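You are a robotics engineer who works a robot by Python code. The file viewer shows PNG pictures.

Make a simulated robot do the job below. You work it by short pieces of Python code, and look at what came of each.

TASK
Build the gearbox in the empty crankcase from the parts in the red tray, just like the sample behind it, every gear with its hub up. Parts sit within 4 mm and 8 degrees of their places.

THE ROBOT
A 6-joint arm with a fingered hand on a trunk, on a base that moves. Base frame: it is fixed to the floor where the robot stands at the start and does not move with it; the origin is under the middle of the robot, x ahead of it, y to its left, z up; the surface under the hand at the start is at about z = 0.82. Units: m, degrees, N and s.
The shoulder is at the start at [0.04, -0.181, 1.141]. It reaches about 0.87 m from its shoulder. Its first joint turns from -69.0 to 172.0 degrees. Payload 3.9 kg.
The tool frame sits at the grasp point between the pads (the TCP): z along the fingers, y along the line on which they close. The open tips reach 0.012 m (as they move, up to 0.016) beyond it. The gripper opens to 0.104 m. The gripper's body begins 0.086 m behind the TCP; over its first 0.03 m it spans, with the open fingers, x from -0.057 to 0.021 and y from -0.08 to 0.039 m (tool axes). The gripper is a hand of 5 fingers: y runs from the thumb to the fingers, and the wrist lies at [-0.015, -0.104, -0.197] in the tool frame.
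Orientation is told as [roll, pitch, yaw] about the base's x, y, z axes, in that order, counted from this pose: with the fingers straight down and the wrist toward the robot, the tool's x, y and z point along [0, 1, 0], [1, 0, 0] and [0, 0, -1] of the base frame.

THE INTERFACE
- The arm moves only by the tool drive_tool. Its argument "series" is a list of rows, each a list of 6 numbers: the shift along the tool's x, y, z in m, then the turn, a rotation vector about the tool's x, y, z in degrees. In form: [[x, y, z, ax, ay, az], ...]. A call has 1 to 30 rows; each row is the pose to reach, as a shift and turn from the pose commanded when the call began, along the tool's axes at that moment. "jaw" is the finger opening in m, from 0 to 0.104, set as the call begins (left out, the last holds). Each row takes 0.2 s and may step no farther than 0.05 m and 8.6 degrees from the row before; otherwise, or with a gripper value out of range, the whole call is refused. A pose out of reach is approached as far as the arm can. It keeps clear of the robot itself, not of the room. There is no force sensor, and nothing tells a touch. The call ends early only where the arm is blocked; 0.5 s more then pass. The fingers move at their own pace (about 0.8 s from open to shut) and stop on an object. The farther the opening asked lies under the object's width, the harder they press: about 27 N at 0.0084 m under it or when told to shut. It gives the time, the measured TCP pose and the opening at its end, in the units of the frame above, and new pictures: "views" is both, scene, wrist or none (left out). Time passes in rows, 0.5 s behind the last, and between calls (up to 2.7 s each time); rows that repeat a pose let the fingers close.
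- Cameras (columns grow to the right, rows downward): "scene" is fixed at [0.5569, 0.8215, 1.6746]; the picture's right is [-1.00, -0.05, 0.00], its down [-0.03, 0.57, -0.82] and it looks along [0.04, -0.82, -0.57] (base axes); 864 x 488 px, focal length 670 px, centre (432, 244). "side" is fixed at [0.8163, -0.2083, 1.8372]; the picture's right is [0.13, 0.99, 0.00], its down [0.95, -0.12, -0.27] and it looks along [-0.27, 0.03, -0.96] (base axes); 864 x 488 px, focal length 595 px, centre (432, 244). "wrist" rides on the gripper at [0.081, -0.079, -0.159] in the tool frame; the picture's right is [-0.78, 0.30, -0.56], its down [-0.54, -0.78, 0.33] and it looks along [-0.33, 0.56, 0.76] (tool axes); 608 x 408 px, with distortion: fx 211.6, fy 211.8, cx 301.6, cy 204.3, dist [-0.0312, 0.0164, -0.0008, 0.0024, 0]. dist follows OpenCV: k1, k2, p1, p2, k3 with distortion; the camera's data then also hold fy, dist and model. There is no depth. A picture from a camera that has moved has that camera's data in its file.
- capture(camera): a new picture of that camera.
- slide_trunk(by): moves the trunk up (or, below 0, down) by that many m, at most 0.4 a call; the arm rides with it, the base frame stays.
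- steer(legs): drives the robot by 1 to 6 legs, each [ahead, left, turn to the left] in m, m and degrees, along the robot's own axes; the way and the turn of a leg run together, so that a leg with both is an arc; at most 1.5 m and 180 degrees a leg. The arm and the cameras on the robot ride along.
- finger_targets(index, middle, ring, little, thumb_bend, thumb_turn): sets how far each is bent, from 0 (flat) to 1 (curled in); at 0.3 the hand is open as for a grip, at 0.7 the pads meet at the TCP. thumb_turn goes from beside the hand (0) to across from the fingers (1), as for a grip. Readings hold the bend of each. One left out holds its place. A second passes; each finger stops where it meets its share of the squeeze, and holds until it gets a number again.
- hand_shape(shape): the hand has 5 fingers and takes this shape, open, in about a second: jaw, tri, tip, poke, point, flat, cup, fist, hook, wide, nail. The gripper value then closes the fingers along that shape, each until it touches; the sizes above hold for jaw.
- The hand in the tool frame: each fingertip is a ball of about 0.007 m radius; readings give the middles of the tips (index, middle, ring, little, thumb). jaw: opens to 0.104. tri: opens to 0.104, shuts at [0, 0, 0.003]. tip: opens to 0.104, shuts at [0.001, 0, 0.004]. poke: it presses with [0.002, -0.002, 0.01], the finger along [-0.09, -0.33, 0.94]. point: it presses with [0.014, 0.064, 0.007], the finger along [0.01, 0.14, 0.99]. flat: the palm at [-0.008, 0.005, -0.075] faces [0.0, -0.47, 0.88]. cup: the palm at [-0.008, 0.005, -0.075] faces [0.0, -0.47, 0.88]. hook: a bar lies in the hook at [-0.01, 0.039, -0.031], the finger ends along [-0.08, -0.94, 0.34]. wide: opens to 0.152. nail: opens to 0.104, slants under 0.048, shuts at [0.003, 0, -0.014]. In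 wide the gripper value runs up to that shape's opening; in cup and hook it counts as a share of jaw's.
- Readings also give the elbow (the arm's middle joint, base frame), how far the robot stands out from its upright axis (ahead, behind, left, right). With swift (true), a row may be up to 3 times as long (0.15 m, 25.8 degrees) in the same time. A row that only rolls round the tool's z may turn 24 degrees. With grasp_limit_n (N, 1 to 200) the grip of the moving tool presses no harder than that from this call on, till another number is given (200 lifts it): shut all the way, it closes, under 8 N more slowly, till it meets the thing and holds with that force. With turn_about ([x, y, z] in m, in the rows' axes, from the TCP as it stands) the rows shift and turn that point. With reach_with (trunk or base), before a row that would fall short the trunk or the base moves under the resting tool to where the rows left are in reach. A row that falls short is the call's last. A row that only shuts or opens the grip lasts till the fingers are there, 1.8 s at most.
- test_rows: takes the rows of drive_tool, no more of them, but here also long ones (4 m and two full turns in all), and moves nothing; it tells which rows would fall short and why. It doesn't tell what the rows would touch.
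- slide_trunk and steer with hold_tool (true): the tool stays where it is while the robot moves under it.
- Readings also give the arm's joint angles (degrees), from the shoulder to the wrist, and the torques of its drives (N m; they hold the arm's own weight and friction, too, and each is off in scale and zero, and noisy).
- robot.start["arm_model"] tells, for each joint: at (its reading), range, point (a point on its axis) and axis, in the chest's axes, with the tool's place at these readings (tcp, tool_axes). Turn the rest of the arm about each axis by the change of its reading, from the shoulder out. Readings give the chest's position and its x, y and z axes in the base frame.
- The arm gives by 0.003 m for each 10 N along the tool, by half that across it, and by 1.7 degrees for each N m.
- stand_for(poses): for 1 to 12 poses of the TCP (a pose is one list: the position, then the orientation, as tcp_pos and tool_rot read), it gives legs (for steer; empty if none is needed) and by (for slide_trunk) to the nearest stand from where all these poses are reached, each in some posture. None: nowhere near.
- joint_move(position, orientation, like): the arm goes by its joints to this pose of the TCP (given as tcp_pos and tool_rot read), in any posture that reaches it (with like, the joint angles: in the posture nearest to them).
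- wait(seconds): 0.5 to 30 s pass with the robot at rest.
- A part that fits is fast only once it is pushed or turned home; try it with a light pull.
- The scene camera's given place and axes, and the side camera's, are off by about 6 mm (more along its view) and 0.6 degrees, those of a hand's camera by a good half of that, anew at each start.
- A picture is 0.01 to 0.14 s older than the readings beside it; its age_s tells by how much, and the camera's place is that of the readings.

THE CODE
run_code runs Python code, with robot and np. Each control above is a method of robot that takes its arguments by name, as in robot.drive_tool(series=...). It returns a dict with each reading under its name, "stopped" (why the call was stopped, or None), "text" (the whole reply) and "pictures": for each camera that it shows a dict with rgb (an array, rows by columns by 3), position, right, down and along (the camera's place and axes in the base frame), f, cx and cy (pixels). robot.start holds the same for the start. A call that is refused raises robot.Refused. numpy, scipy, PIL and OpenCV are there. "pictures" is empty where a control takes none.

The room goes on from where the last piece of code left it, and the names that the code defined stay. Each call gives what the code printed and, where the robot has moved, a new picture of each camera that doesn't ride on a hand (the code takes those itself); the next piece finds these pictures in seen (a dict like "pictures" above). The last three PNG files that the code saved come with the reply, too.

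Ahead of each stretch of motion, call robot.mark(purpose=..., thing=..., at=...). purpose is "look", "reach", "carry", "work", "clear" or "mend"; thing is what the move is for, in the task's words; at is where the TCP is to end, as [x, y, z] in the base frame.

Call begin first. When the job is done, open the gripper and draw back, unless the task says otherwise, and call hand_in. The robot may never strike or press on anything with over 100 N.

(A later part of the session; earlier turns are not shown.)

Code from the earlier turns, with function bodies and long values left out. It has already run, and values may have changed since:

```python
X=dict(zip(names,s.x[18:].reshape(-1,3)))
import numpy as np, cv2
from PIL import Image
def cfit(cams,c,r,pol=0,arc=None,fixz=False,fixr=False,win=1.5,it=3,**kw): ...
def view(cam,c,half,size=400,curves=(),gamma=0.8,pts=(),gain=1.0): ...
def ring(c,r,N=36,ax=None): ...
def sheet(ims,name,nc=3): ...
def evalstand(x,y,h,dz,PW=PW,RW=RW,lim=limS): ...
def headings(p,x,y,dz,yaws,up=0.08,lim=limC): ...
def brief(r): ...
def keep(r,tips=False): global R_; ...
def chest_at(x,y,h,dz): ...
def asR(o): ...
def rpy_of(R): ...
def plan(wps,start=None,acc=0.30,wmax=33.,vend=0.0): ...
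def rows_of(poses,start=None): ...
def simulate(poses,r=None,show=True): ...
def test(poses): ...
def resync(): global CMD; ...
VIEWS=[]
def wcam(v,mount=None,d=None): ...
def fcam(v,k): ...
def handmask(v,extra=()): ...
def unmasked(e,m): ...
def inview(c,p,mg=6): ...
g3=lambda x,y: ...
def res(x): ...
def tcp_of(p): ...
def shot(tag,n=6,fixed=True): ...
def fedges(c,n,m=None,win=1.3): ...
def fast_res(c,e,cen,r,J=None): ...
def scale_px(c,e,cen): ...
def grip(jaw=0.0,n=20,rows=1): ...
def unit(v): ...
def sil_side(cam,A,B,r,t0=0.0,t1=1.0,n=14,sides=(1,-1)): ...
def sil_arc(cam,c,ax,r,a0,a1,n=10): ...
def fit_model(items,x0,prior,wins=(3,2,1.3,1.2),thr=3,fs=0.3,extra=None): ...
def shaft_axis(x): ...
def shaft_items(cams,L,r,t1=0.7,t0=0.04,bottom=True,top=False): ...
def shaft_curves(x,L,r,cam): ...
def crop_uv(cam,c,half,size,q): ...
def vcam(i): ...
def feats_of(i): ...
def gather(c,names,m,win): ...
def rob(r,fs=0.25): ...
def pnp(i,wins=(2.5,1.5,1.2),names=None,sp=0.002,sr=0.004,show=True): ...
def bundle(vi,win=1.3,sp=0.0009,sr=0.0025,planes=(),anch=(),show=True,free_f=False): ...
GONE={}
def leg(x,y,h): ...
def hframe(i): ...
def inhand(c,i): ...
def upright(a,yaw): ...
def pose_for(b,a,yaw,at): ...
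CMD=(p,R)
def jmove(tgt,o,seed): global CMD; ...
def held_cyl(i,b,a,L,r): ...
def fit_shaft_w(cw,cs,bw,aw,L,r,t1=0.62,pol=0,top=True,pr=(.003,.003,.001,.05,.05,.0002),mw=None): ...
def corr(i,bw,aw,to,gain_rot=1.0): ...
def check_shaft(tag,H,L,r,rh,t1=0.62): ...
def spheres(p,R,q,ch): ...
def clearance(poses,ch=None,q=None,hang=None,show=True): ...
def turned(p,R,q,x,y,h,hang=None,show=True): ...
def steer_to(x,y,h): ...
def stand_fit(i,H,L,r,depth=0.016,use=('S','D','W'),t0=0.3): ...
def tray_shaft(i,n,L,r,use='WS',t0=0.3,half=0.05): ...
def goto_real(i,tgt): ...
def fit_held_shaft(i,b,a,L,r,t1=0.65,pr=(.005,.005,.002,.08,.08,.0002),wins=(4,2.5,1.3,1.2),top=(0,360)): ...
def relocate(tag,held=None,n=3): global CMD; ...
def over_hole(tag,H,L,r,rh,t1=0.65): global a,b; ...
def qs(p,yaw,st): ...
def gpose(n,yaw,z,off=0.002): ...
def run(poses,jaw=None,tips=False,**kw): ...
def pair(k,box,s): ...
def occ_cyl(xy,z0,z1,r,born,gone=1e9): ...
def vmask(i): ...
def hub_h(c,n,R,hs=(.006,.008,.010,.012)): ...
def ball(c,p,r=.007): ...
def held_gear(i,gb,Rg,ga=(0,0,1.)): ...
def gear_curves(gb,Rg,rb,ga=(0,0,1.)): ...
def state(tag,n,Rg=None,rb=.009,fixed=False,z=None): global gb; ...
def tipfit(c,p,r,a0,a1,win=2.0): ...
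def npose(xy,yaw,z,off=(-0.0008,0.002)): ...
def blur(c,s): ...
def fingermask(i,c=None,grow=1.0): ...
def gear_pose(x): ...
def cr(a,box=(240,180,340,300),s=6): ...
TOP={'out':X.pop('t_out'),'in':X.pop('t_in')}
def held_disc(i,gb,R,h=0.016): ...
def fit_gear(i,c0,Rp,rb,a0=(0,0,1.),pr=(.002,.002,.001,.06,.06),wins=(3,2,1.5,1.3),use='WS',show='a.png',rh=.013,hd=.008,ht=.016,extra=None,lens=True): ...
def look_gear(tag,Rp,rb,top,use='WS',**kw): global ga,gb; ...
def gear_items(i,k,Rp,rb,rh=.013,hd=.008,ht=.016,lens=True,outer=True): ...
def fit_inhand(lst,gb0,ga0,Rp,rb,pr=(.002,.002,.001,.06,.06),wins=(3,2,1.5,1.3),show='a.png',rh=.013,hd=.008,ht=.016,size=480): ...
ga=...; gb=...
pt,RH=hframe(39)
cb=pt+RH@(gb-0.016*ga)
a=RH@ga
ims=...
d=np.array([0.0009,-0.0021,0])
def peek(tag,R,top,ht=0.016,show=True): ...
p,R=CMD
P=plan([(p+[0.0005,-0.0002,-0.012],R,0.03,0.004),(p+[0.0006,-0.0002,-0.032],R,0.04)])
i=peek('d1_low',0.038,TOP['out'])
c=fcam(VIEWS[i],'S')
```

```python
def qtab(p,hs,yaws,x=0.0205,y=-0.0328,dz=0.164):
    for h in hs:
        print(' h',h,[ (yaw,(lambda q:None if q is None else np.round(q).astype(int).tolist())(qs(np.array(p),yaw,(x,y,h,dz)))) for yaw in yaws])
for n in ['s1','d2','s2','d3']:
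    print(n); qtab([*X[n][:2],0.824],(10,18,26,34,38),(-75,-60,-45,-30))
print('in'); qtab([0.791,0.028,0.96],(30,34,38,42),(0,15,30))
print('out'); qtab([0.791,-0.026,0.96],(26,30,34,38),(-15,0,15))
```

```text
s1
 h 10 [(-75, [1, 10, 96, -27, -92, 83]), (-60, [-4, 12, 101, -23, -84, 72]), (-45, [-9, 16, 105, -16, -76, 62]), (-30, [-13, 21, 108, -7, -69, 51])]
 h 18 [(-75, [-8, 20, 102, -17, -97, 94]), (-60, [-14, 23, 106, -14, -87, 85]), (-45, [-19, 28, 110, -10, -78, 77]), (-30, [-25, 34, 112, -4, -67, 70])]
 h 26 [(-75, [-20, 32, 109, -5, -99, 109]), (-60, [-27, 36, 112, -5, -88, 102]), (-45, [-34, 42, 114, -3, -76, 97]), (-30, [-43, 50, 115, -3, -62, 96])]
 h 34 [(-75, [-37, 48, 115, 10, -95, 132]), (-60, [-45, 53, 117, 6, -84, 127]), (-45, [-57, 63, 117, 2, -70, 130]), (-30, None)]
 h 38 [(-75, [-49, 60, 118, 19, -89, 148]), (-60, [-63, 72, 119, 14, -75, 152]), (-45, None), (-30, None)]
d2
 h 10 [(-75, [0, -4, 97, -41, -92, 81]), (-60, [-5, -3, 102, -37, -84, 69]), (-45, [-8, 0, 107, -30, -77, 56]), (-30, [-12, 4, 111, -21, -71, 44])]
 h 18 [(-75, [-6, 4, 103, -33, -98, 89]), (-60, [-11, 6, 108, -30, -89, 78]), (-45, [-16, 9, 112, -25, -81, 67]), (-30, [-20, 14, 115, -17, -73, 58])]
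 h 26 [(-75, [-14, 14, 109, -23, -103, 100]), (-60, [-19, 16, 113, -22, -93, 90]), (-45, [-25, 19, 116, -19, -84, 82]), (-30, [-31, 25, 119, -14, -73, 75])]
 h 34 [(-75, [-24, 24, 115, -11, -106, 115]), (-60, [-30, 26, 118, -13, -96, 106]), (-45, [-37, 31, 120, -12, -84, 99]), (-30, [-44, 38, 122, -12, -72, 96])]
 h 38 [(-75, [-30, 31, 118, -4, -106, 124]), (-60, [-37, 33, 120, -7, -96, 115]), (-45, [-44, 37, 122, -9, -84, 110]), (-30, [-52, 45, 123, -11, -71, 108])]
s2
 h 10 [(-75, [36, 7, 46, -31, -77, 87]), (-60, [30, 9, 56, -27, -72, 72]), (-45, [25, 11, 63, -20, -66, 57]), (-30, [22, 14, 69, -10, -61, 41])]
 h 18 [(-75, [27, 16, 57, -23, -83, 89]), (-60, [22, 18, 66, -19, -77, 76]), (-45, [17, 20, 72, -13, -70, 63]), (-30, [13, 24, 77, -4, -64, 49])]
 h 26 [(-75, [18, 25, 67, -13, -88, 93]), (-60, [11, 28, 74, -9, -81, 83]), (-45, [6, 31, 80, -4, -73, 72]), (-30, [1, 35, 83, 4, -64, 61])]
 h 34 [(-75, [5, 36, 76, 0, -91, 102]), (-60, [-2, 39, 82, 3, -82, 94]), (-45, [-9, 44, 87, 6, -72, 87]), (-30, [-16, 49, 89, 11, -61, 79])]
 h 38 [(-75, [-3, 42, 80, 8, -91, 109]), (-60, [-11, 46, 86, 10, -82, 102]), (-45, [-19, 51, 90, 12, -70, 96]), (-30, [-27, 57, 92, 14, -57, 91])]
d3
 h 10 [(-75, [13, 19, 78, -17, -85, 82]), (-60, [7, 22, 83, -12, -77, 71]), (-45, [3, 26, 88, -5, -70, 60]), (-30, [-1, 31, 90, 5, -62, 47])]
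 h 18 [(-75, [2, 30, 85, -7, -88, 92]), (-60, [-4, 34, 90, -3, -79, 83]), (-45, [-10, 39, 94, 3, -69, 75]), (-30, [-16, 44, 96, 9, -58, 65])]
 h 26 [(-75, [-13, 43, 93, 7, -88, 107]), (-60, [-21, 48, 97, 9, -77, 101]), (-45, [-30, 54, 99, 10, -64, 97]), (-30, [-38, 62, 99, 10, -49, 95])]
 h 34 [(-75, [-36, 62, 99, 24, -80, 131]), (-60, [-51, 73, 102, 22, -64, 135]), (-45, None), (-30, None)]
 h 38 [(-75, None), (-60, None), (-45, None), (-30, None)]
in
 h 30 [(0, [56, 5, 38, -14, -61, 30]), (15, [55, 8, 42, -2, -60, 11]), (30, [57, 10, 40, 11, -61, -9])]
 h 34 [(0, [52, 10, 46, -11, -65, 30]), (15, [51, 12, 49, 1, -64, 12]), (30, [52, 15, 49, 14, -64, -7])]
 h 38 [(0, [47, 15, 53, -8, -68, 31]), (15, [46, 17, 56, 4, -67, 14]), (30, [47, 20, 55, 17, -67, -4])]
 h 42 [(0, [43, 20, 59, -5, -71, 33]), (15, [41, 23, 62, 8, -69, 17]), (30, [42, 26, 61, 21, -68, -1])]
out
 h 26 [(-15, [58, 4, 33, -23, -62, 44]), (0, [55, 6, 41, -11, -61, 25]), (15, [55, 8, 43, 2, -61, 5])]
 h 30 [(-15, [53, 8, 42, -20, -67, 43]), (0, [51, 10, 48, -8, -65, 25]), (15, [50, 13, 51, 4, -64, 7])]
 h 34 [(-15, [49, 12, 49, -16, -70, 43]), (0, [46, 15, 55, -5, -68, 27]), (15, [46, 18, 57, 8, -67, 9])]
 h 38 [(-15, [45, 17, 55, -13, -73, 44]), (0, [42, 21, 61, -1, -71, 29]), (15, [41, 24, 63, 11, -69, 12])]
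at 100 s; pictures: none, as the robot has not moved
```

```python
def qline(xy,yaw,h,zs=(0.824,0.85,0.88),x=0.0205,y=-0.0328,dz=0.164):
    return [(lambda q:None if q is None else np.round(q).astype(int).tolist())(qs(np.array([xy[0],xy[1],z]),yaw,(x,y,h,dz))) for z in zs]
XY={'s1':X['s1'],'d2':X['d2'],'s2':X['s2'],'d3':X['d3'],'bS':[0.511,-0.3576],'fk1':X['fk1'],'dw1':[0.416,-0.356],'s4':X['s4']}
for n in ['s1','d2','d3','bS','s4','s2']:
    print(n)
    for h in (34,37.9):
        for yaw in (-105,-90,-75,-60): print('  ',h,yaw,qline(XY[n],yaw,h))
print([ (j['range']) for j in robot.start['arm_model']['joints']] if 'joints' in robot.start['arm_model'] else robot.start['arm_model'])
```

```text
s1
   34 -105 [[-25, 45, 108, 24, -111, 151], [-28, 53, 114, 33, -111, 158], None]
   34 -90 [[-30, 46, 112, 16, -104, 140], [-35, 55, 118, 25, -104, 148], None]
   34 -75 [[-37, 48, 115, 10, -95, 132], [-44, 61, 121, 20, -94, 143], None]
   34 -60 [[-45, 53, 117, 6, -84, 127], None, None]
   37.9 -105 [[-36, 56, 112, 36, -103, 163], None, None]
   37.9 -90 [[-41, 57, 115, 27, -98, 154], None, None]
   37.9 -75 [[-49, 60, 118, 19, -89, 147], None, None]
   37.9 -60 [[-62, 70, 119, 13, -76, 150], None, None]
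d2
   34 -105 [None, None, None]
   34 -90 [None, None, None]
   34 -75 [[-24, 24, 115, -11, -106, 115], [-25, 28, 120, -8, -110, 116], None]
   34 -60 [[-30, 26, 118, -13, -96, 106], [-31, 30, 123, -9, -100, 107], [-33, 36, 129, -4, -105, 111]]
   37.9 -105 [None, None, None]
   37.9 -90 [None, None, None]
   37.9 -75 [[-30, 30, 118, -4, -106, 124], [-32, 35, 123, 1, -110, 127], None]
   37.9 -60 [[-36, 32, 120, -8, -96, 115], [-39, 38, 126, -3, -99, 119], [-44, 50, 132, 6, -102, 130]]
d3
   34 -105 [[-18, 53, 89, 29, -100, 140], [-23, 60, 95, 37, -100, 145], [-35, 77, 102, 53, -92, 156]]
   34 -90 [[-26, 56, 95, 27, -91, 134], [-34, 67, 101, 36, -89, 142], None]
   34 -75 [[-36, 62, 99, 24, -80, 131], None, None]
   34 -60 [[-51, 73, 102, 22, -64, 135], None, None]
   37.9 -105 [[-31, 63, 93, 42, -92, 151], [-50, 85, 100, 61, -77, 165], None]
   37.9 -90 [[-42, 69, 99, 39, -81, 148], None, None]
   37.9 -75 [None, None, None]
   37.9 -60 [None, None, None]
bS
   34 -105 [[-12, 42, 95, 19, -111, 140], None, None]
   34 -90 [[-18, 44, 100, 14, -104, 130], [-21, 49, 105, 20, -106, 134], [-26, 60, 111, 31, -106, 142]]
   34 -75 [[-25, 47, 104, 11, -94, 123], [-29, 54, 110, 18, -96, 129], None]
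   34 -60 [[-33, 52, 107, 10, -83, 118], [-41, 64, 113, 18, -82, 128], None]
   37.9 -105 [[-21, 51, 99, 31, -106, 150], [-26, 59, 105, 40, -106, 156], None]
   37.9 -90 [[-28, 53, 104, 25, -99, 142], [-35, 64, 109, 35, -97, 150], None]
   37.9 -75 [[-36, 57, 107, 21, -89, 136], None, None]
   37.9 -60 [[-47, 64, 110, 17, -77, 134], None, None]
s4
   34 -105 [None, None, None]
   34 -90 [[0, 31, 88, -1, -107, 119], [0, 34, 93, 2, -112, 119], None]
   34 -75 [[-6, 33, 94, -2, -100, 109], [-7, 36, 98, 1, -104, 110], [-8, 40, 103, 5, -108, 111]]
   34 -60 [[-13, 36, 98, -1, -91, 101], [-14, 40, 103, 2, -94, 102], [-15, 45, 109, 7, -98, 105]]
   37.9 -105 [None, None, None]
   37.9 -90 [[-7, 37, 92, 8, -107, 126], [-8, 41, 97, 12, -111, 128], None]
   37.9 -75 [[-13, 39, 97, 6, -99, 117], [-15, 44, 102, 11, -103, 120], [-18, 50, 108, 18, -106, 124]]
   37.9 -60 [[-21, 43, 102, 5, -90, 110], [-23, 49, 107, 11, -92, 114], [-28, 59, 113, 19, -93, 122]]
s2
   34 -105 [[20, 33, 58, 0, -102, 121], [19, 34, 64, 1, -107, 121], [18, 37, 69, 4, -112, 120]]
   34 -90 [[12, 34, 68, -1, -97, 111], [11, 36, 73, 1, -102, 111], [11, 39, 78, 4, -106, 111]]
   34 -75 [[5, 36, 76, 0, -91, 102], [4, 39, 81, 3, -95, 103], [3, 42, 86, 6, -99, 103]]
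   34 -60 [[-2, 39, 82, 3, -82, 94], [-3, 43, 87, 6, -86, 95], [-5, 47, 92, 10, -90, 97]]
   37.9 -105 [[13, 38, 63, 8, -103, 125], [11, 40, 69, 11, -108, 126], [10, 43, 74, 14, -113, 127]]
   37.9 -90 [[5, 40, 72, 7, -98, 117], [4, 42, 77, 10, -102, 118], [2, 46, 83, 15, -106, 119]]
   37.9 -75 [[-2, 42, 80, 8, -91, 109], [-4, 46, 85, 12, -95, 110], [-7, 51, 90, 17, -98, 113]]
   37.9 -60 [[-10, 46, 86, 9, -82, 102], [-13, 51, 91, 14, -85, 105], [-17, 58, 96, 21, -87, 109]]
{'at': [6.04, 145.93, 0.0, 140.67, 83.12, -26.68, 75.25], 'range': [[-66.0, 170.0], [-23.0, 147.0], [0.0, 0.0], [2.0, 144.0], [-164.0, 164.0], [-115.0, 115.0], [-172.0, 172.0]], 'point': [[0.0389, -0.1083, 0.0013], [0.0388, -0.178, 0.0015], [0.0301, -0.2334, 0.0834], [0.0394, -0.3626, 0.2778], [0.1284, -0.3313, 0.2405], [0.3156, -0.258, 0.164], [0.3535, -0.2581, 0.1241]], 'axis': [[-0.0003, -1.0, 0.0029], [-0.9944, 0.0, -0.1061], [0.0, 0.0, 0.0], [-0.0592, 0.83, 0.5547], [0.6984, 0.4314, -0.5711], [0.7011, -0.2516, 0.6672], [0.6887, -0.0034, -0.725]], 'slides': [False, False, False, False, False, False, False], 'tcp': [0.4418, -0.2438, -0.0202], 'tool_axes': [[0.0002, 1.0, -0.0045], [0.9935, 0.0004, 0.1137], [0.1137, -0.0045, -0.9935]]}
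at 100 s; pictures: none, as the robot has not moved
```

```python
robot.mark(purpose='clear',thing='largest dark gear',at=[0.745,-0.06,0.97])
p,R=CMD
P=plan([(p+[0,0,0.052],0,0.10,0.015),([0.745,-0.06,0.972],-12,0.12)],acc=0.3)
clearance(P); pp,RR,ch=turned(P[-1][0],P[-1][1],clearance(P,show=False),0.0205,-0.0328,24)
run([(p,R)]*2+P,jaw=0.042,tips=True)
v=shot('after_d1',8); i=len(VIEWS)-1
GONE['h_out']=39
occ_cyl(TOP['out'],0.865,0.882,0.042,42)
pnp(i)
c=vcam(i); cs=fcam(v,'S')
cc=np.r_[X['h_out'][:2],0.8653+0.016]
sheet([view(k,cc,0.07,640,[ring(cc,.013),ring(cc-[0,0,.008],.038,60),ring(TOP['out'],.0085,20),ring(TOP['in'],.007,20)],gain=1.2) for k in (c,cs)],'a.png',2)
```

```text
rows 7 err 0.0 qmin [ 32.  21.  57.  -5. -84.  29.] qmax [ 41.  22.  79.   3. -65.  42.] qend [ 32.  22.  79.  -5. -84.  42.] near {}
turn -> [ 0.717 -0.233  0.972] [  0.    0.  -25.9] near {}
t 102.8 tcp [0.746, -0.0612, 0.9728] [0.4, -0.4, -11.9] w 0.0432 stop None q [31.2, 22.6, 80.0, -4.9, -83.9, 42.1] base [0.0205, -0.0328, 37.9] chest z 1.3081
bend [0.63, 0.93, 0.95, 0.96, 0.41, 1.0] tips [[0.0017, 0.0295, -0.0143], [-0.009, -0.0038, -0.0467], [-0.0249, -0.0066, -0.0551], [-0.0358, -0.0081, -0.0617], [0.0018, -0.028, -0.0144]]
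  off cmd mm [ 1.  -1.2  0.8] deg [ 0.31 -0.47  0.1 ]
  view 42 after_d1 settled [ 0.7472 -0.06    0.9711] [  0.38  -0.12 -11.9 ] off cmd mm [ 2.2  0.  -0.9]
  pnp 42 mm [-1.99 -0.59  0.74] deg [-0.09 -0.16 -0.04] sd [0.2  0.13 0.19] {'h_kick': (24, 0.07), 'h_in': (21, 0.1), 'h_rod': (32, 0.09), 'h_drum': (32, 0.09), 'h_dA': (18, 0.21), 'h_dB': (32, 0.17), 's2': (32, 0.1), 'gold': (32, 0.1), 'ringA': (32, 0.07), 'ringB': (32, 0.06), 's3b': (32, 0.07)}
at 103 s; pictures: scene, side, a.png
```

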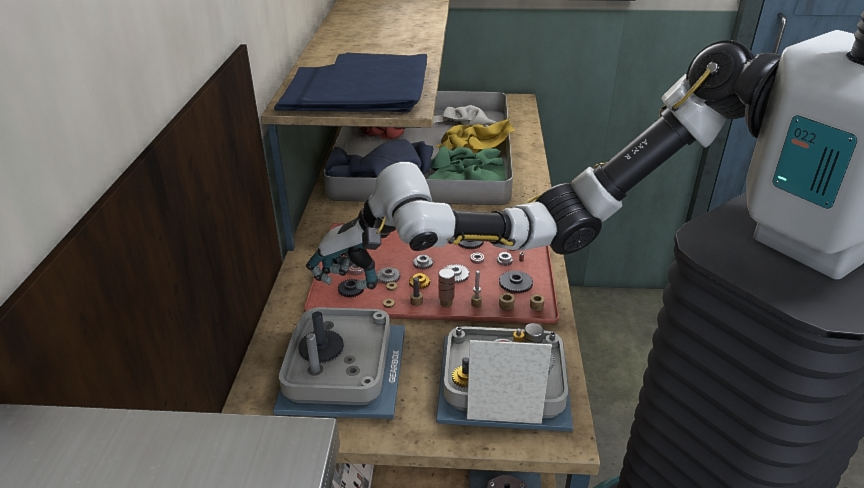

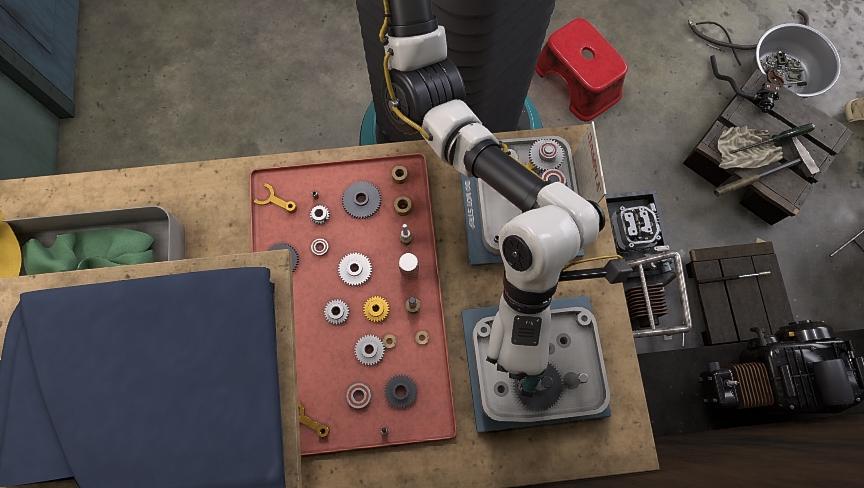

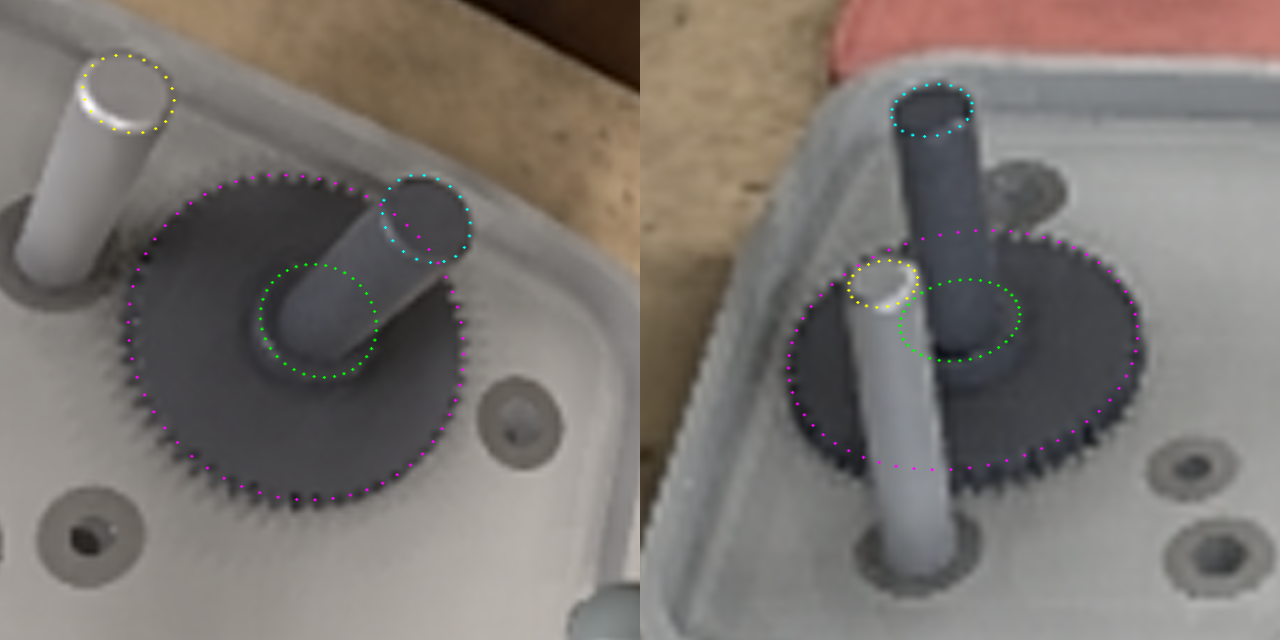

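```python
def fit_top(i,name,r,z0,use='WS',show=True,ch=0.001):
    """top of a standing shaft (pivot in its hole); z0: lowest free height"""
    H=X['h_'+name]; v=VIEWS[i]; it=[]; cams=[]
    def AB(x): 
        B=np.array([x[0],x[1],x[2]]); A=np.array([H[0]+x[3],H[1]+x[4],H[2]-0.007]); return A,B,unit(B-A)
    t0=(z0-H[2]+0.007)/(TOP[name][2]-H[2]+0.007)
    for k in use:
        c=vcam(i) if k=='W' else fcam(v,k); m=fingermask(i,c); cams.append(c); sg=0.3 if k=='W' else 0.45
        it.append((c,m,lambda x,c:sil_side(c,*AB(x)[:2],r+x[5],t0,0.96),0,None,sg))
        it.append((c,m,lambda x,c:sil_arc(c,AB(x)[1]-ch*AB(x)[2],AB(x)[2],r+x[5],95,265,14),0,None,sg))
    x,sd,st,E=fit_model(it,[*TOP[name],0,0,0],[.002,.002,.0005,.0003,.0003,.0002],wins=(2.5,1.5,1.2),thr=2)
    A,B,a=AB(x); print('  top',name,np.round(B,4),'moved mm',np.round((B-TOP[name])*1000,2),'r',round(r+x[5],4),'sd',np.round(sd[:3]*1000,2),st)
    ims=[view(c,B-[0,0,.015],0.03,400,[ring(B-ch*a,r+x[5],24)],gain=1.2,pts=np.vstack(E[2*j:2*j+2])) for j,c in enumerate(cams)]
    return B,ims
Bi,im1=fit_top(i,'in',0.007,0.875,'WSD'); Bo,im2=fit_top(i,'out',0.0085,0.885,'WS')
sheet(im1+im2,'a.png',3)
robot.mark(purpose='reach',thing='smallest bright gear',at=[0.451,-0.352,0.826])
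steer_to(0.0205,-0.0328,24)
i=relocate('turn_s1',n=6)
v=VIEWS[i]; Image.fromarray(np.clip(v['W']['fl'],0,255).astype(np.uint8)).resize((1216,816),Image.LANCZOS).save('b.png')
```

```text
top in [0.791  0.0282 0.9415] moved mm [0.1  0.52 0.65] r 0.0075 sd [0.16 0.1  0.27] [(25, 0.21), (13, 0.73), (28, 0.32), (14, 0.36), (22, 0.43), (10, 0.51)]
  top out [ 0.7904 -0.0261  0.9417] moved mm [-0.13 -0.56 -0.05] r 0.009 sd [0.21 0.15 0.3 ] [(27, 0.21), (14, 0.1), (26, 0.47), (14, 0.2)]
t 104.3 tcp [0.7189, -0.2302, 0.9718] [0.3, 0.0, -25.4] w 0.0432 stop None q [31.4, 22.6, 79.8, -4.9, -84.0, 41.9] base [0.0219, -0.0305, 24.5] chest z 1.3087
  view 43 turn_s1 settled [ 0.7179 -0.2295  0.9695] [  0.22   0.05 -25.47] off cmd mm [-1.   0.7 -2.3]
  located [ 0.7182 -0.2289  0.9711] [  0.16  -0.   -25.46]
at 104 s; pictures: scene, side, a.png, b.png
```

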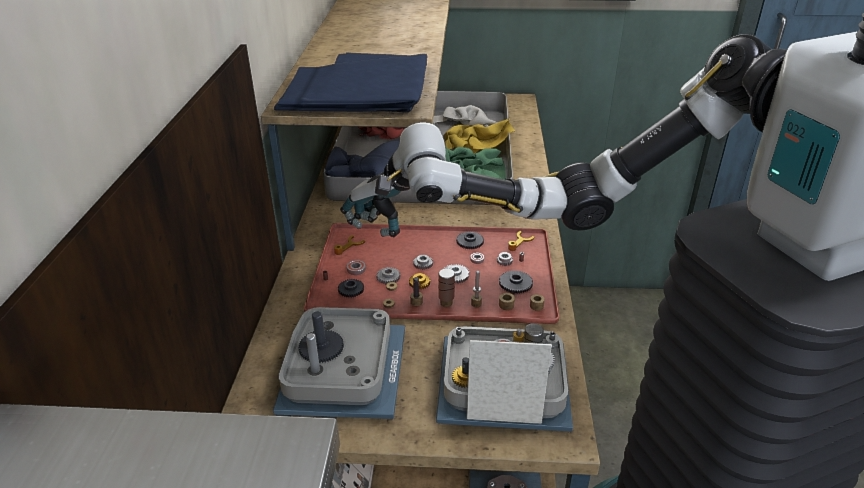

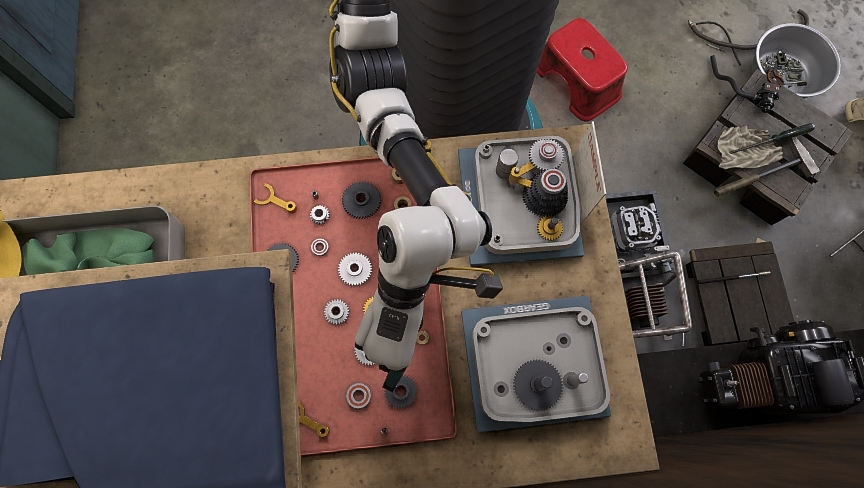

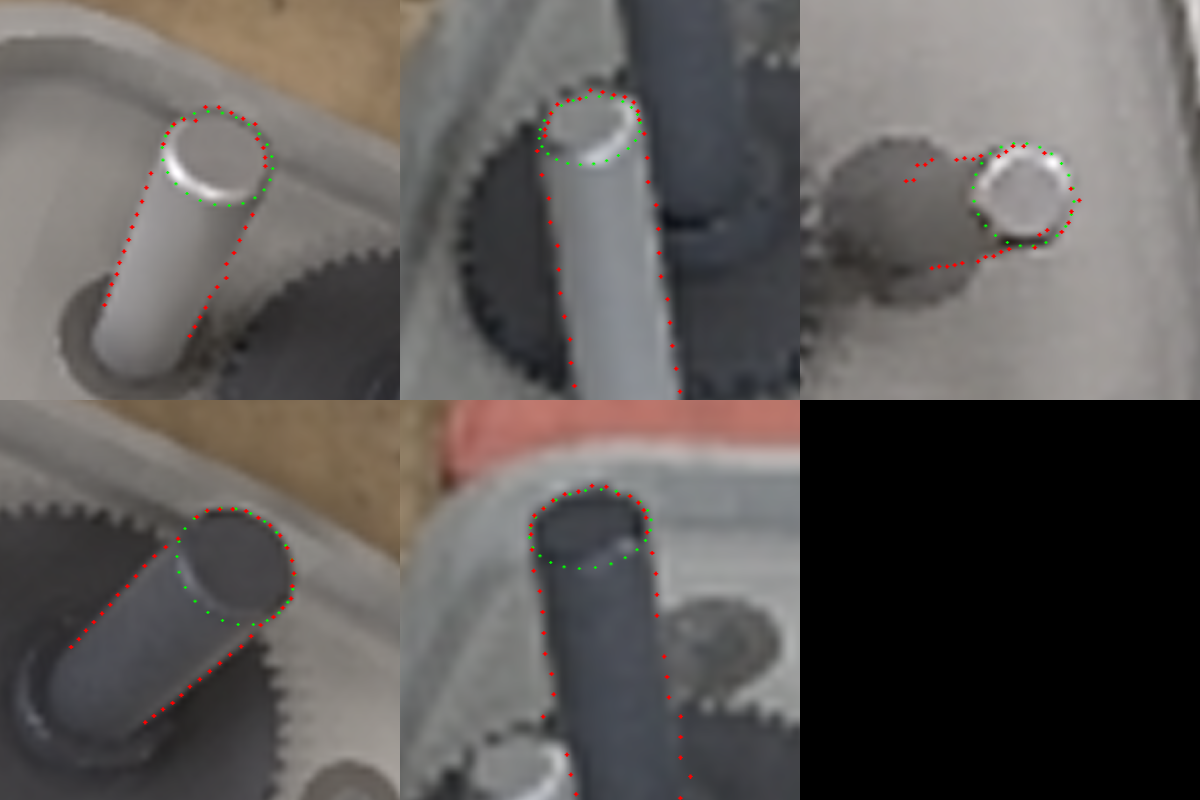

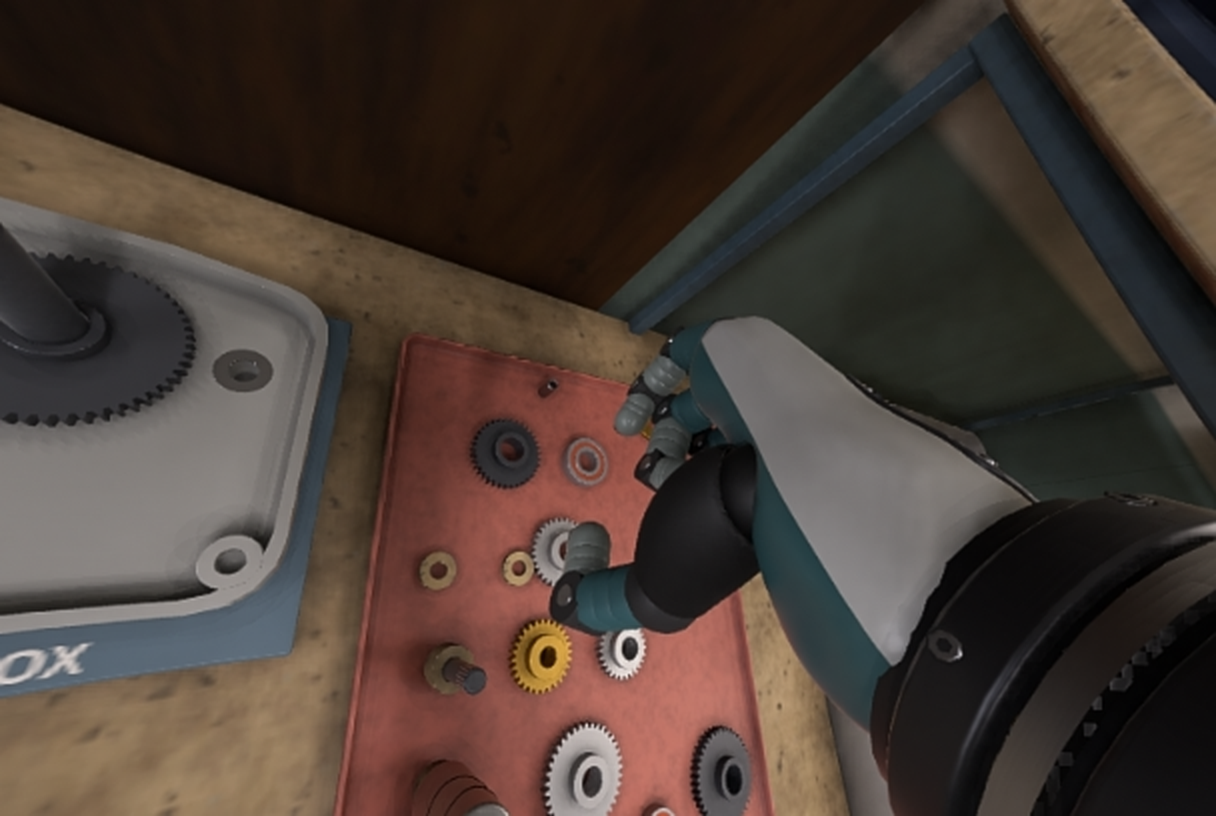

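```python
TOP['in']=np.array([0.7911,0.0282,0.9415]); TOP['out']=np.array([0.7905,-0.0259,0.9417])
yaw=-42; g=npose(X['s1'],yaw,0.848)
P=plan([([0.56,-0.30,0.925],-36,0.2,0.06),(g+[0,0,0.016],yaw,0.15,0.012),(g,yaw,0.04)],acc=0.3)
clearance(P); simulate(P); t=robot.test_rows(series=rows_of(P[:30]+[(g-[0,0,0.03],P[-1][1])])); print(t['text'])
print(np.round([p for p,R in P],3))
```

```text
rows 13 err 0.0 qmin [-38.  23.  80.  -5. -90.  43.] qmax [ 30.  54. 121.   5. -76. 102.] qend [-37.  48. 118.  -0. -76.  98.] near {'table': (0.038, 12, 3)}
rows 13 err 0.0 qmin [-38.  23.  80.  -5. -90.  43.] qmax [ 30.  54. 121.   5. -76. 102.] step 8.0 elbow zmin 1.035
every row is in reach
fingertips at the last pose, as now bent (base frame): [[0.473, -0.374, 0.832], [0.442, -0.359, 0.865], [0.429, -0.369, 0.873], [0.421, -0.377, 0.88], [0.43, -0.335, 0.833]]
[[ 0.712 -0.232  0.969]
 [ 0.696 -0.239  0.965]
 [ 0.671 -0.25   0.957]
 [ 0.638 -0.265  0.948]
 [ 0.605 -0.28   0.938]
 [ 0.574 -0.294  0.927]
 [ 0.546 -0.307  0.916]
 [ 0.521 -0.319  0.903]
 [ 0.498 -0.33   0.891]
 [ 0.476 -0.342  0.878]
 [ 0.456 -0.351  0.867]
 [ 0.45  -0.354  0.854]
 [ 0.45  -0.354  0.848]]
at 104 s; pictures: scene, side
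```

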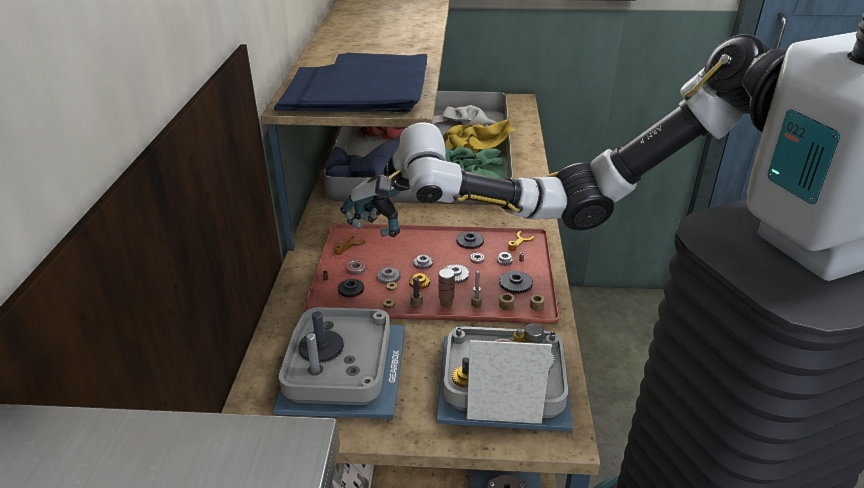

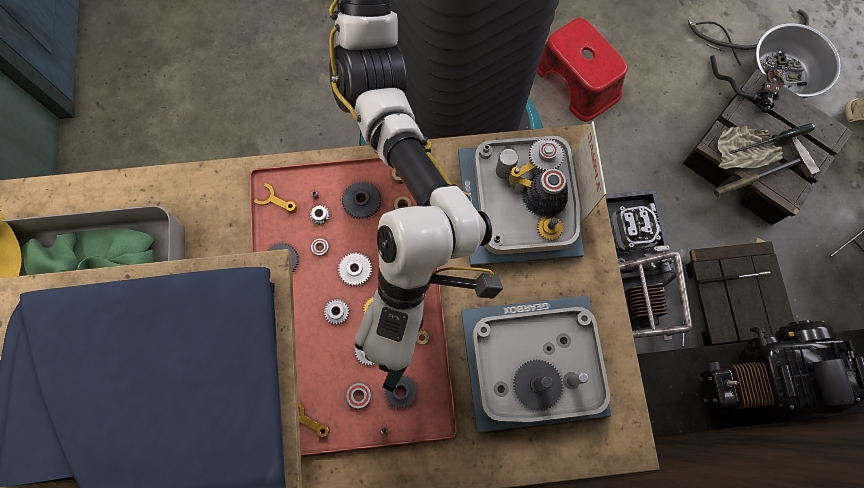

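```python
run(P,tips=True)
def pre_pick(tag,n,rb,hubs=(),z=None,show=True,pol=+1):
    v=shot(tag,6); i=len(VIEWS)-1; pnp(i); c=vcam(i)
    cc,r,st=cfit([c],X[n],rb,pol,fixz=True,win=2.5,it=4); pt,RH=hframe(i)
    print('  real',np.round(pt,4),'-cmd',np.round((pt-CMD[0])*1000,1),'part',np.round(cc,4),'vs X mm',np.round((cc-X[n])*1000,2),'r',round(r,4),st,'in hand',np.round(RH.T@(cc-pt)*1000,1))
    if show: sheet([view(k,cc-[0,0,.004],0.045,640,[ring(cc,rb,24)]+[ring(cc-[0,0,d],R,40) for R,d in hubs],gain=1.1) for k in (c,fcam(v,'S'))],'a.png',2)
    return i,cc
i,cc=pre_pick('pre_s1','s1',0.0076,[(0.0115,0),(0.016,0.008)])
Image.fromarray(np.clip(VIEWS[i]['W']['fl'],0,255).astype(np.uint8)).resize((1216,816),Image.LANCZOS).save('b.png')
```

```text
t 107.8 tcp [0.45, -0.3551, 0.8485] [0.4, -0.2, -41.8] w 0.0432 stop None q [-37.2, 48.6, 119.0, -0.5, -76.0, 98.9] base [0.0219, -0.0305, 24.5] chest z 1.3085
bend [0.63, 0.93, 0.95, 0.96, 0.41, 1.0] tips [[0.0017, 0.0295, -0.0143], [-0.009, -0.0038, -0.0467], [-0.0249, -0.0066, -0.0551], [-0.0358, -0.0081, -0.0617], [0.0018, -0.028, -0.0144]]
  off cmd mm [-0.1 -0.8  0.5] deg [ 0.16 -0.42  0.2 ]
  view 44 pre_s1 settled [ 0.451  -0.3555  0.8472] [  0.22  -0.1  -41.77] off cmd mm [ 0.9 -1.2 -0.8]
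  pnp 44 mm [-0.2   0.95 -0.2 ] deg [ 0.02 -0.07 -0.1 ] sd [0.06 0.07 0.16] {'d2': (32, 0.23), 'd3': (20, 0.08), 's1': (29, 0.23), 's2': (32, 0.12), 's4': (32, 0.13), 'gold': (32, 0.1), 'ringA': (32, 0.23), 's3b': (27, 0.23)}
  real [ 0.4508 -0.3546  0.847 ] -cmd [ 0.7 -0.3 -1. ] part [ 0.4509 -0.3525  0.8387] vs X mm [ 0.07 -0.19  0.  ] r 0.0078 [(40, 0.12)] in hand [-1.3  1.6 -8.4]
at 108 s; pictures: scene, side, a.png, b.png
```

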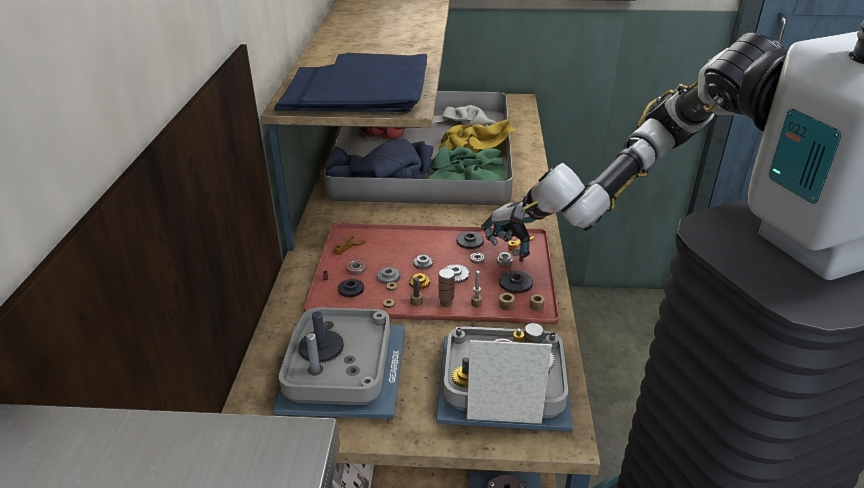

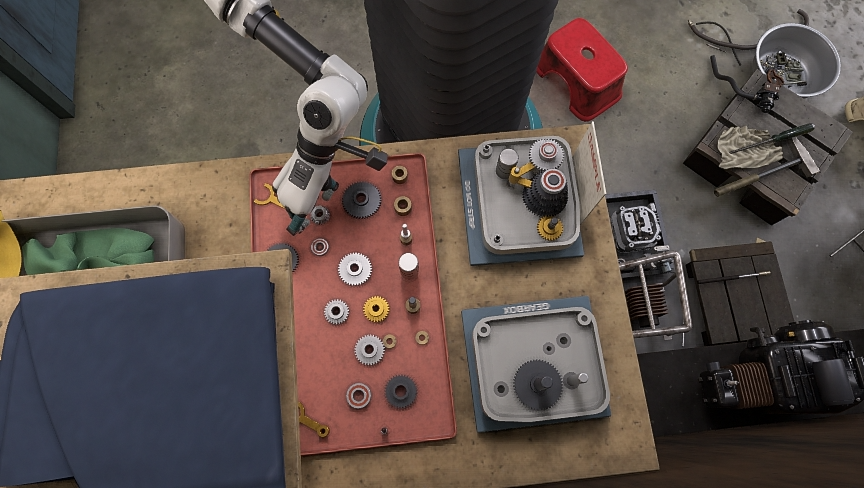

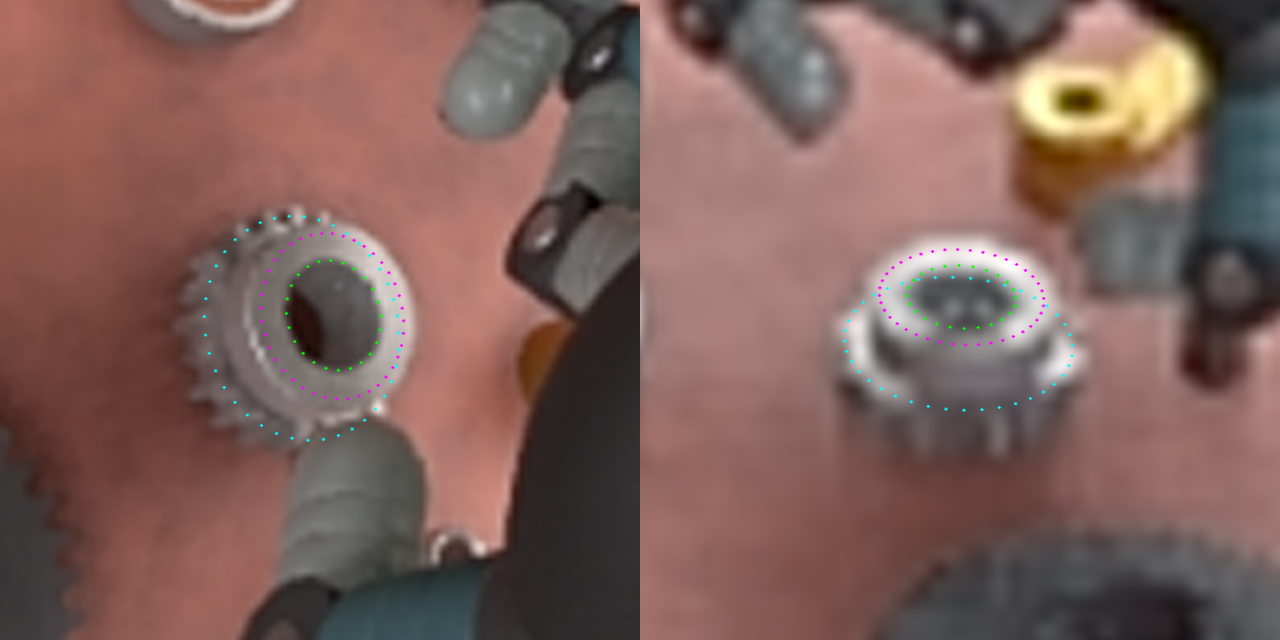

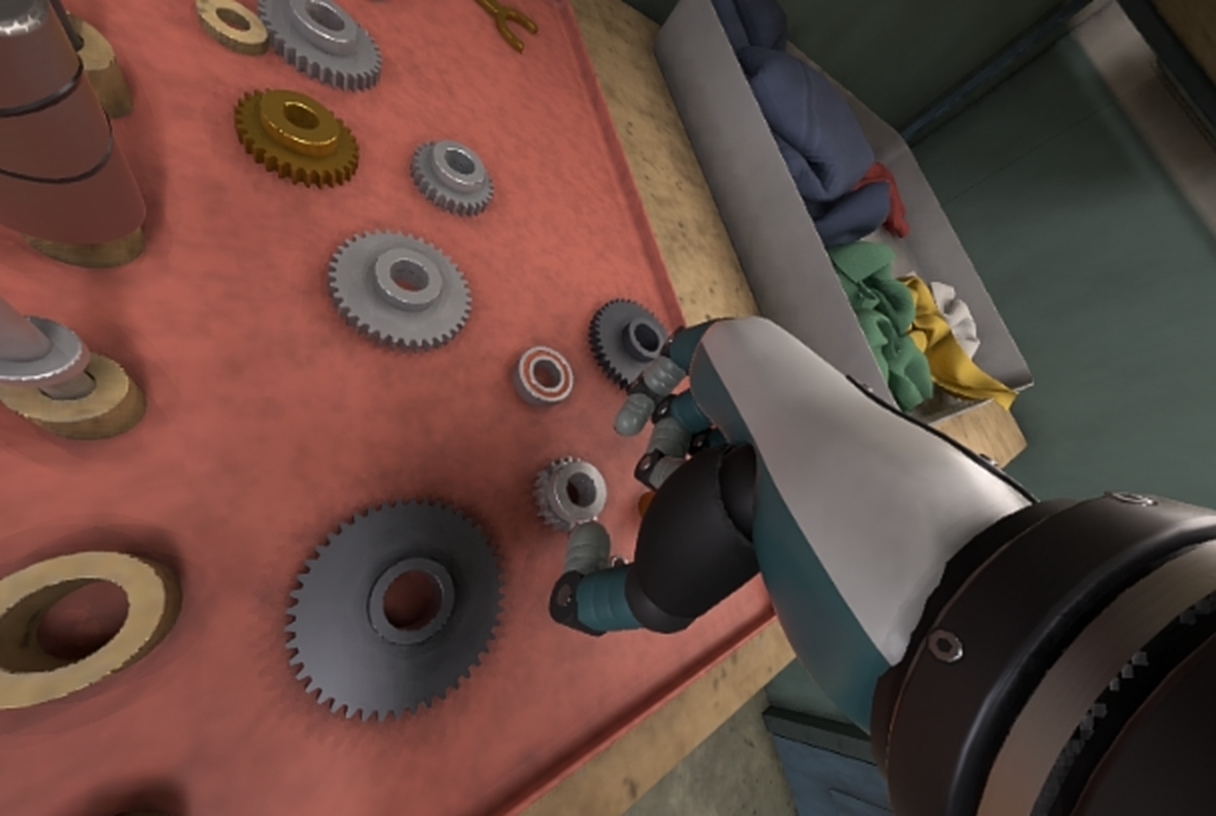

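```python
def down_to(i,cc,yaw,z,off=(-0.0010,0.0022),v=0.05):
    pt,RH=hframe(i); t=np.r_[cc[:2]-(RH@[off[0],off[1],0])[:2],z]; pc=goto_real(i,t); p,R=CMD
    return plan([(np.r_[pc[:2],(p[2]*2+pc[2])/3],R,v,0.004),(pc,R,v)],acc=0.2)
run(down_to(i,cc,yaw,0.8215))
grip(0.0,15)
def after_grip(tag,n,rb,pol=+1):
    global gb,ga
    v=shot(tag,6); i=len(VIEWS)-1; GONE.setdefault(n,i); pnp(i,show=False); c=vcam(i); pt,RH=hframe(i); m=fingermask(i)
    it=[(c,m,lambda x,c:sil_arc(c,np.array([x[0],x[1],X[n][2]]),[0,0,1.],rb+x[2],-178,178,36),pol,None,0.3)]
    x,sd,st,E=fit_model(it,[*X[n][:2],0],[.003,.003,.0002],wins=(3,2,1.3),thr=2); cc=np.array([x[0],x[1],X[n][2]])
    gb=RH.T@(cc-pt); ga=RH.T@[0,0,1.]; tp=v['tips'][[0,4]]@c.tcp[1].T+pt
    print('  real',np.round(pt,4),'-cmd',np.round((pt-CMD[0])*1000,1),'moved',np.round((cc-X[n])*1000,1),st,'in hand',np.round(gb*1000,1),'tips z',np.round(tp[:,2],4),'radial',np.round(np.linalg.norm((tp-cc)[:,:2],axis=1),4),'torq',R_['joint torques'])
    sheet([view(k,cc-[0,0,.002],0.04,640,[ring(cc,rb,24)],gain=1.1) for k in (c,fcam(v,'S'))],'a.png',2)
    return i,cc
i,cc=after_grip('grip_s1','s1',0.0077)
```

```text
t 109.0 tcp [0.4503, -0.3548, 0.8228] [0.4, -0.2, -41.7] w 0.0432 stop None q [-33.6, 41.4, 114.2, -4.3, -73.5, 93.2] base [0.0219, -0.0305, 24.5] chest z 1.3085
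  off cmd mm [ 0.8 -0.3  0.3] deg [ 0.16 -0.42  0.3 ]
t 111.1 tcp [0.4513, -0.3549, 0.8256] [0.4, -0.2, -41.8] w 0.0204 stop None q [-33.7, 41.7, 114.4, -4.1, -73.6, 93.5] base [0.0218, -0.0305, 24.5] chest z 1.3083
bend [0.72, 0.97, 0.98, 0.99, 0.5, 1.0] tips [[0.0023, 0.0155, -0.012], [-0.0094, -0.0041, -0.0528], [-0.0244, -0.0071, -0.0602], [-0.0364, -0.0069, -0.0661], [0.0034, -0.0243, -0.0131]]
  view 45 grip_s1 settled [ 0.451  -0.3538  0.8232] [  0.47  -0.13 -41.78] off cmd mm [1.5 0.7 0.7]
  real [ 0.4508 -0.3537  0.8246] -cmd [1.3 0.8 2.1] moved [-0.9  2.3  0. ] [(30, 0.36)] in hand [-3.1  2.4 14. ] tips z [0.8367 0.8377] radial [0.0186 0.0212] torq [1.16, 8.5, -0.55, 4.36, -1.05, 0.08, 0.09]
at 111 s; pictures: scene, side, a.png
```

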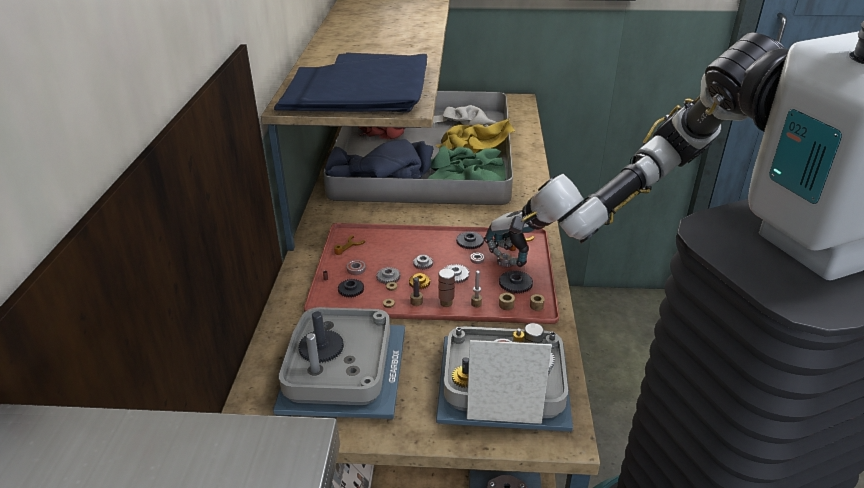

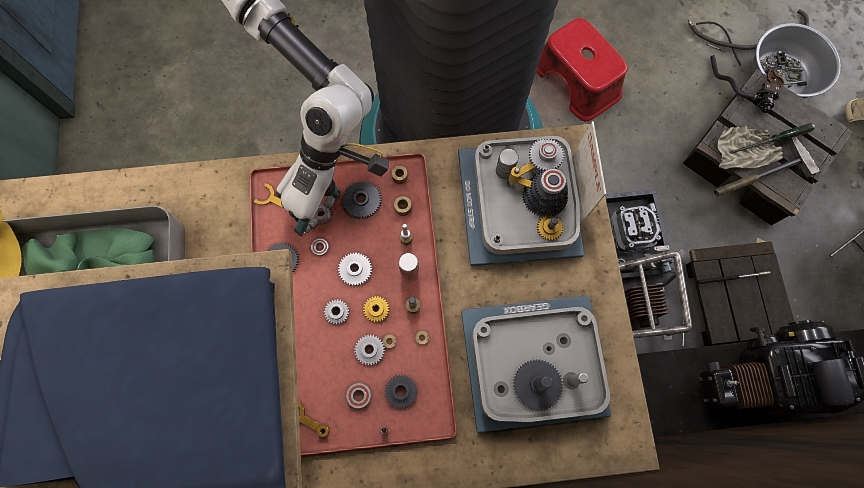

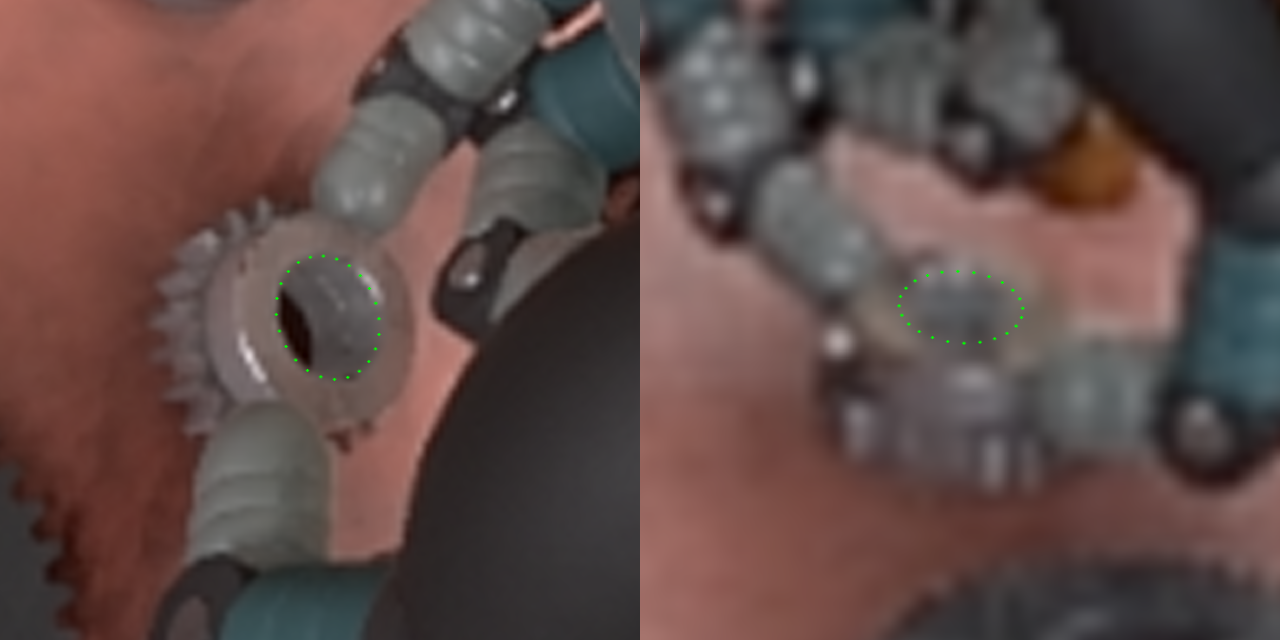

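```python
g1,a1=fit_inhand([(i,'W',1),(i,'S',0)],gb,unit([0.1,-0.1,1]),0.016,0.0076,pr=(.002,.002,.002,.2,.2),size=640)
print(hframe(i)[0]+hframe(i)[1]@g1)
```

```text
in hand mm [-3.37  2.75 14.76] tilt [ 2.62 -5.45] dR [-1.56  0.1  -0.34] sd [0.41 0.41 0.78] [0.7 0.7]
[ 0.45   -0.3495  0.8394]
at 111 s; pictures: a.png
```

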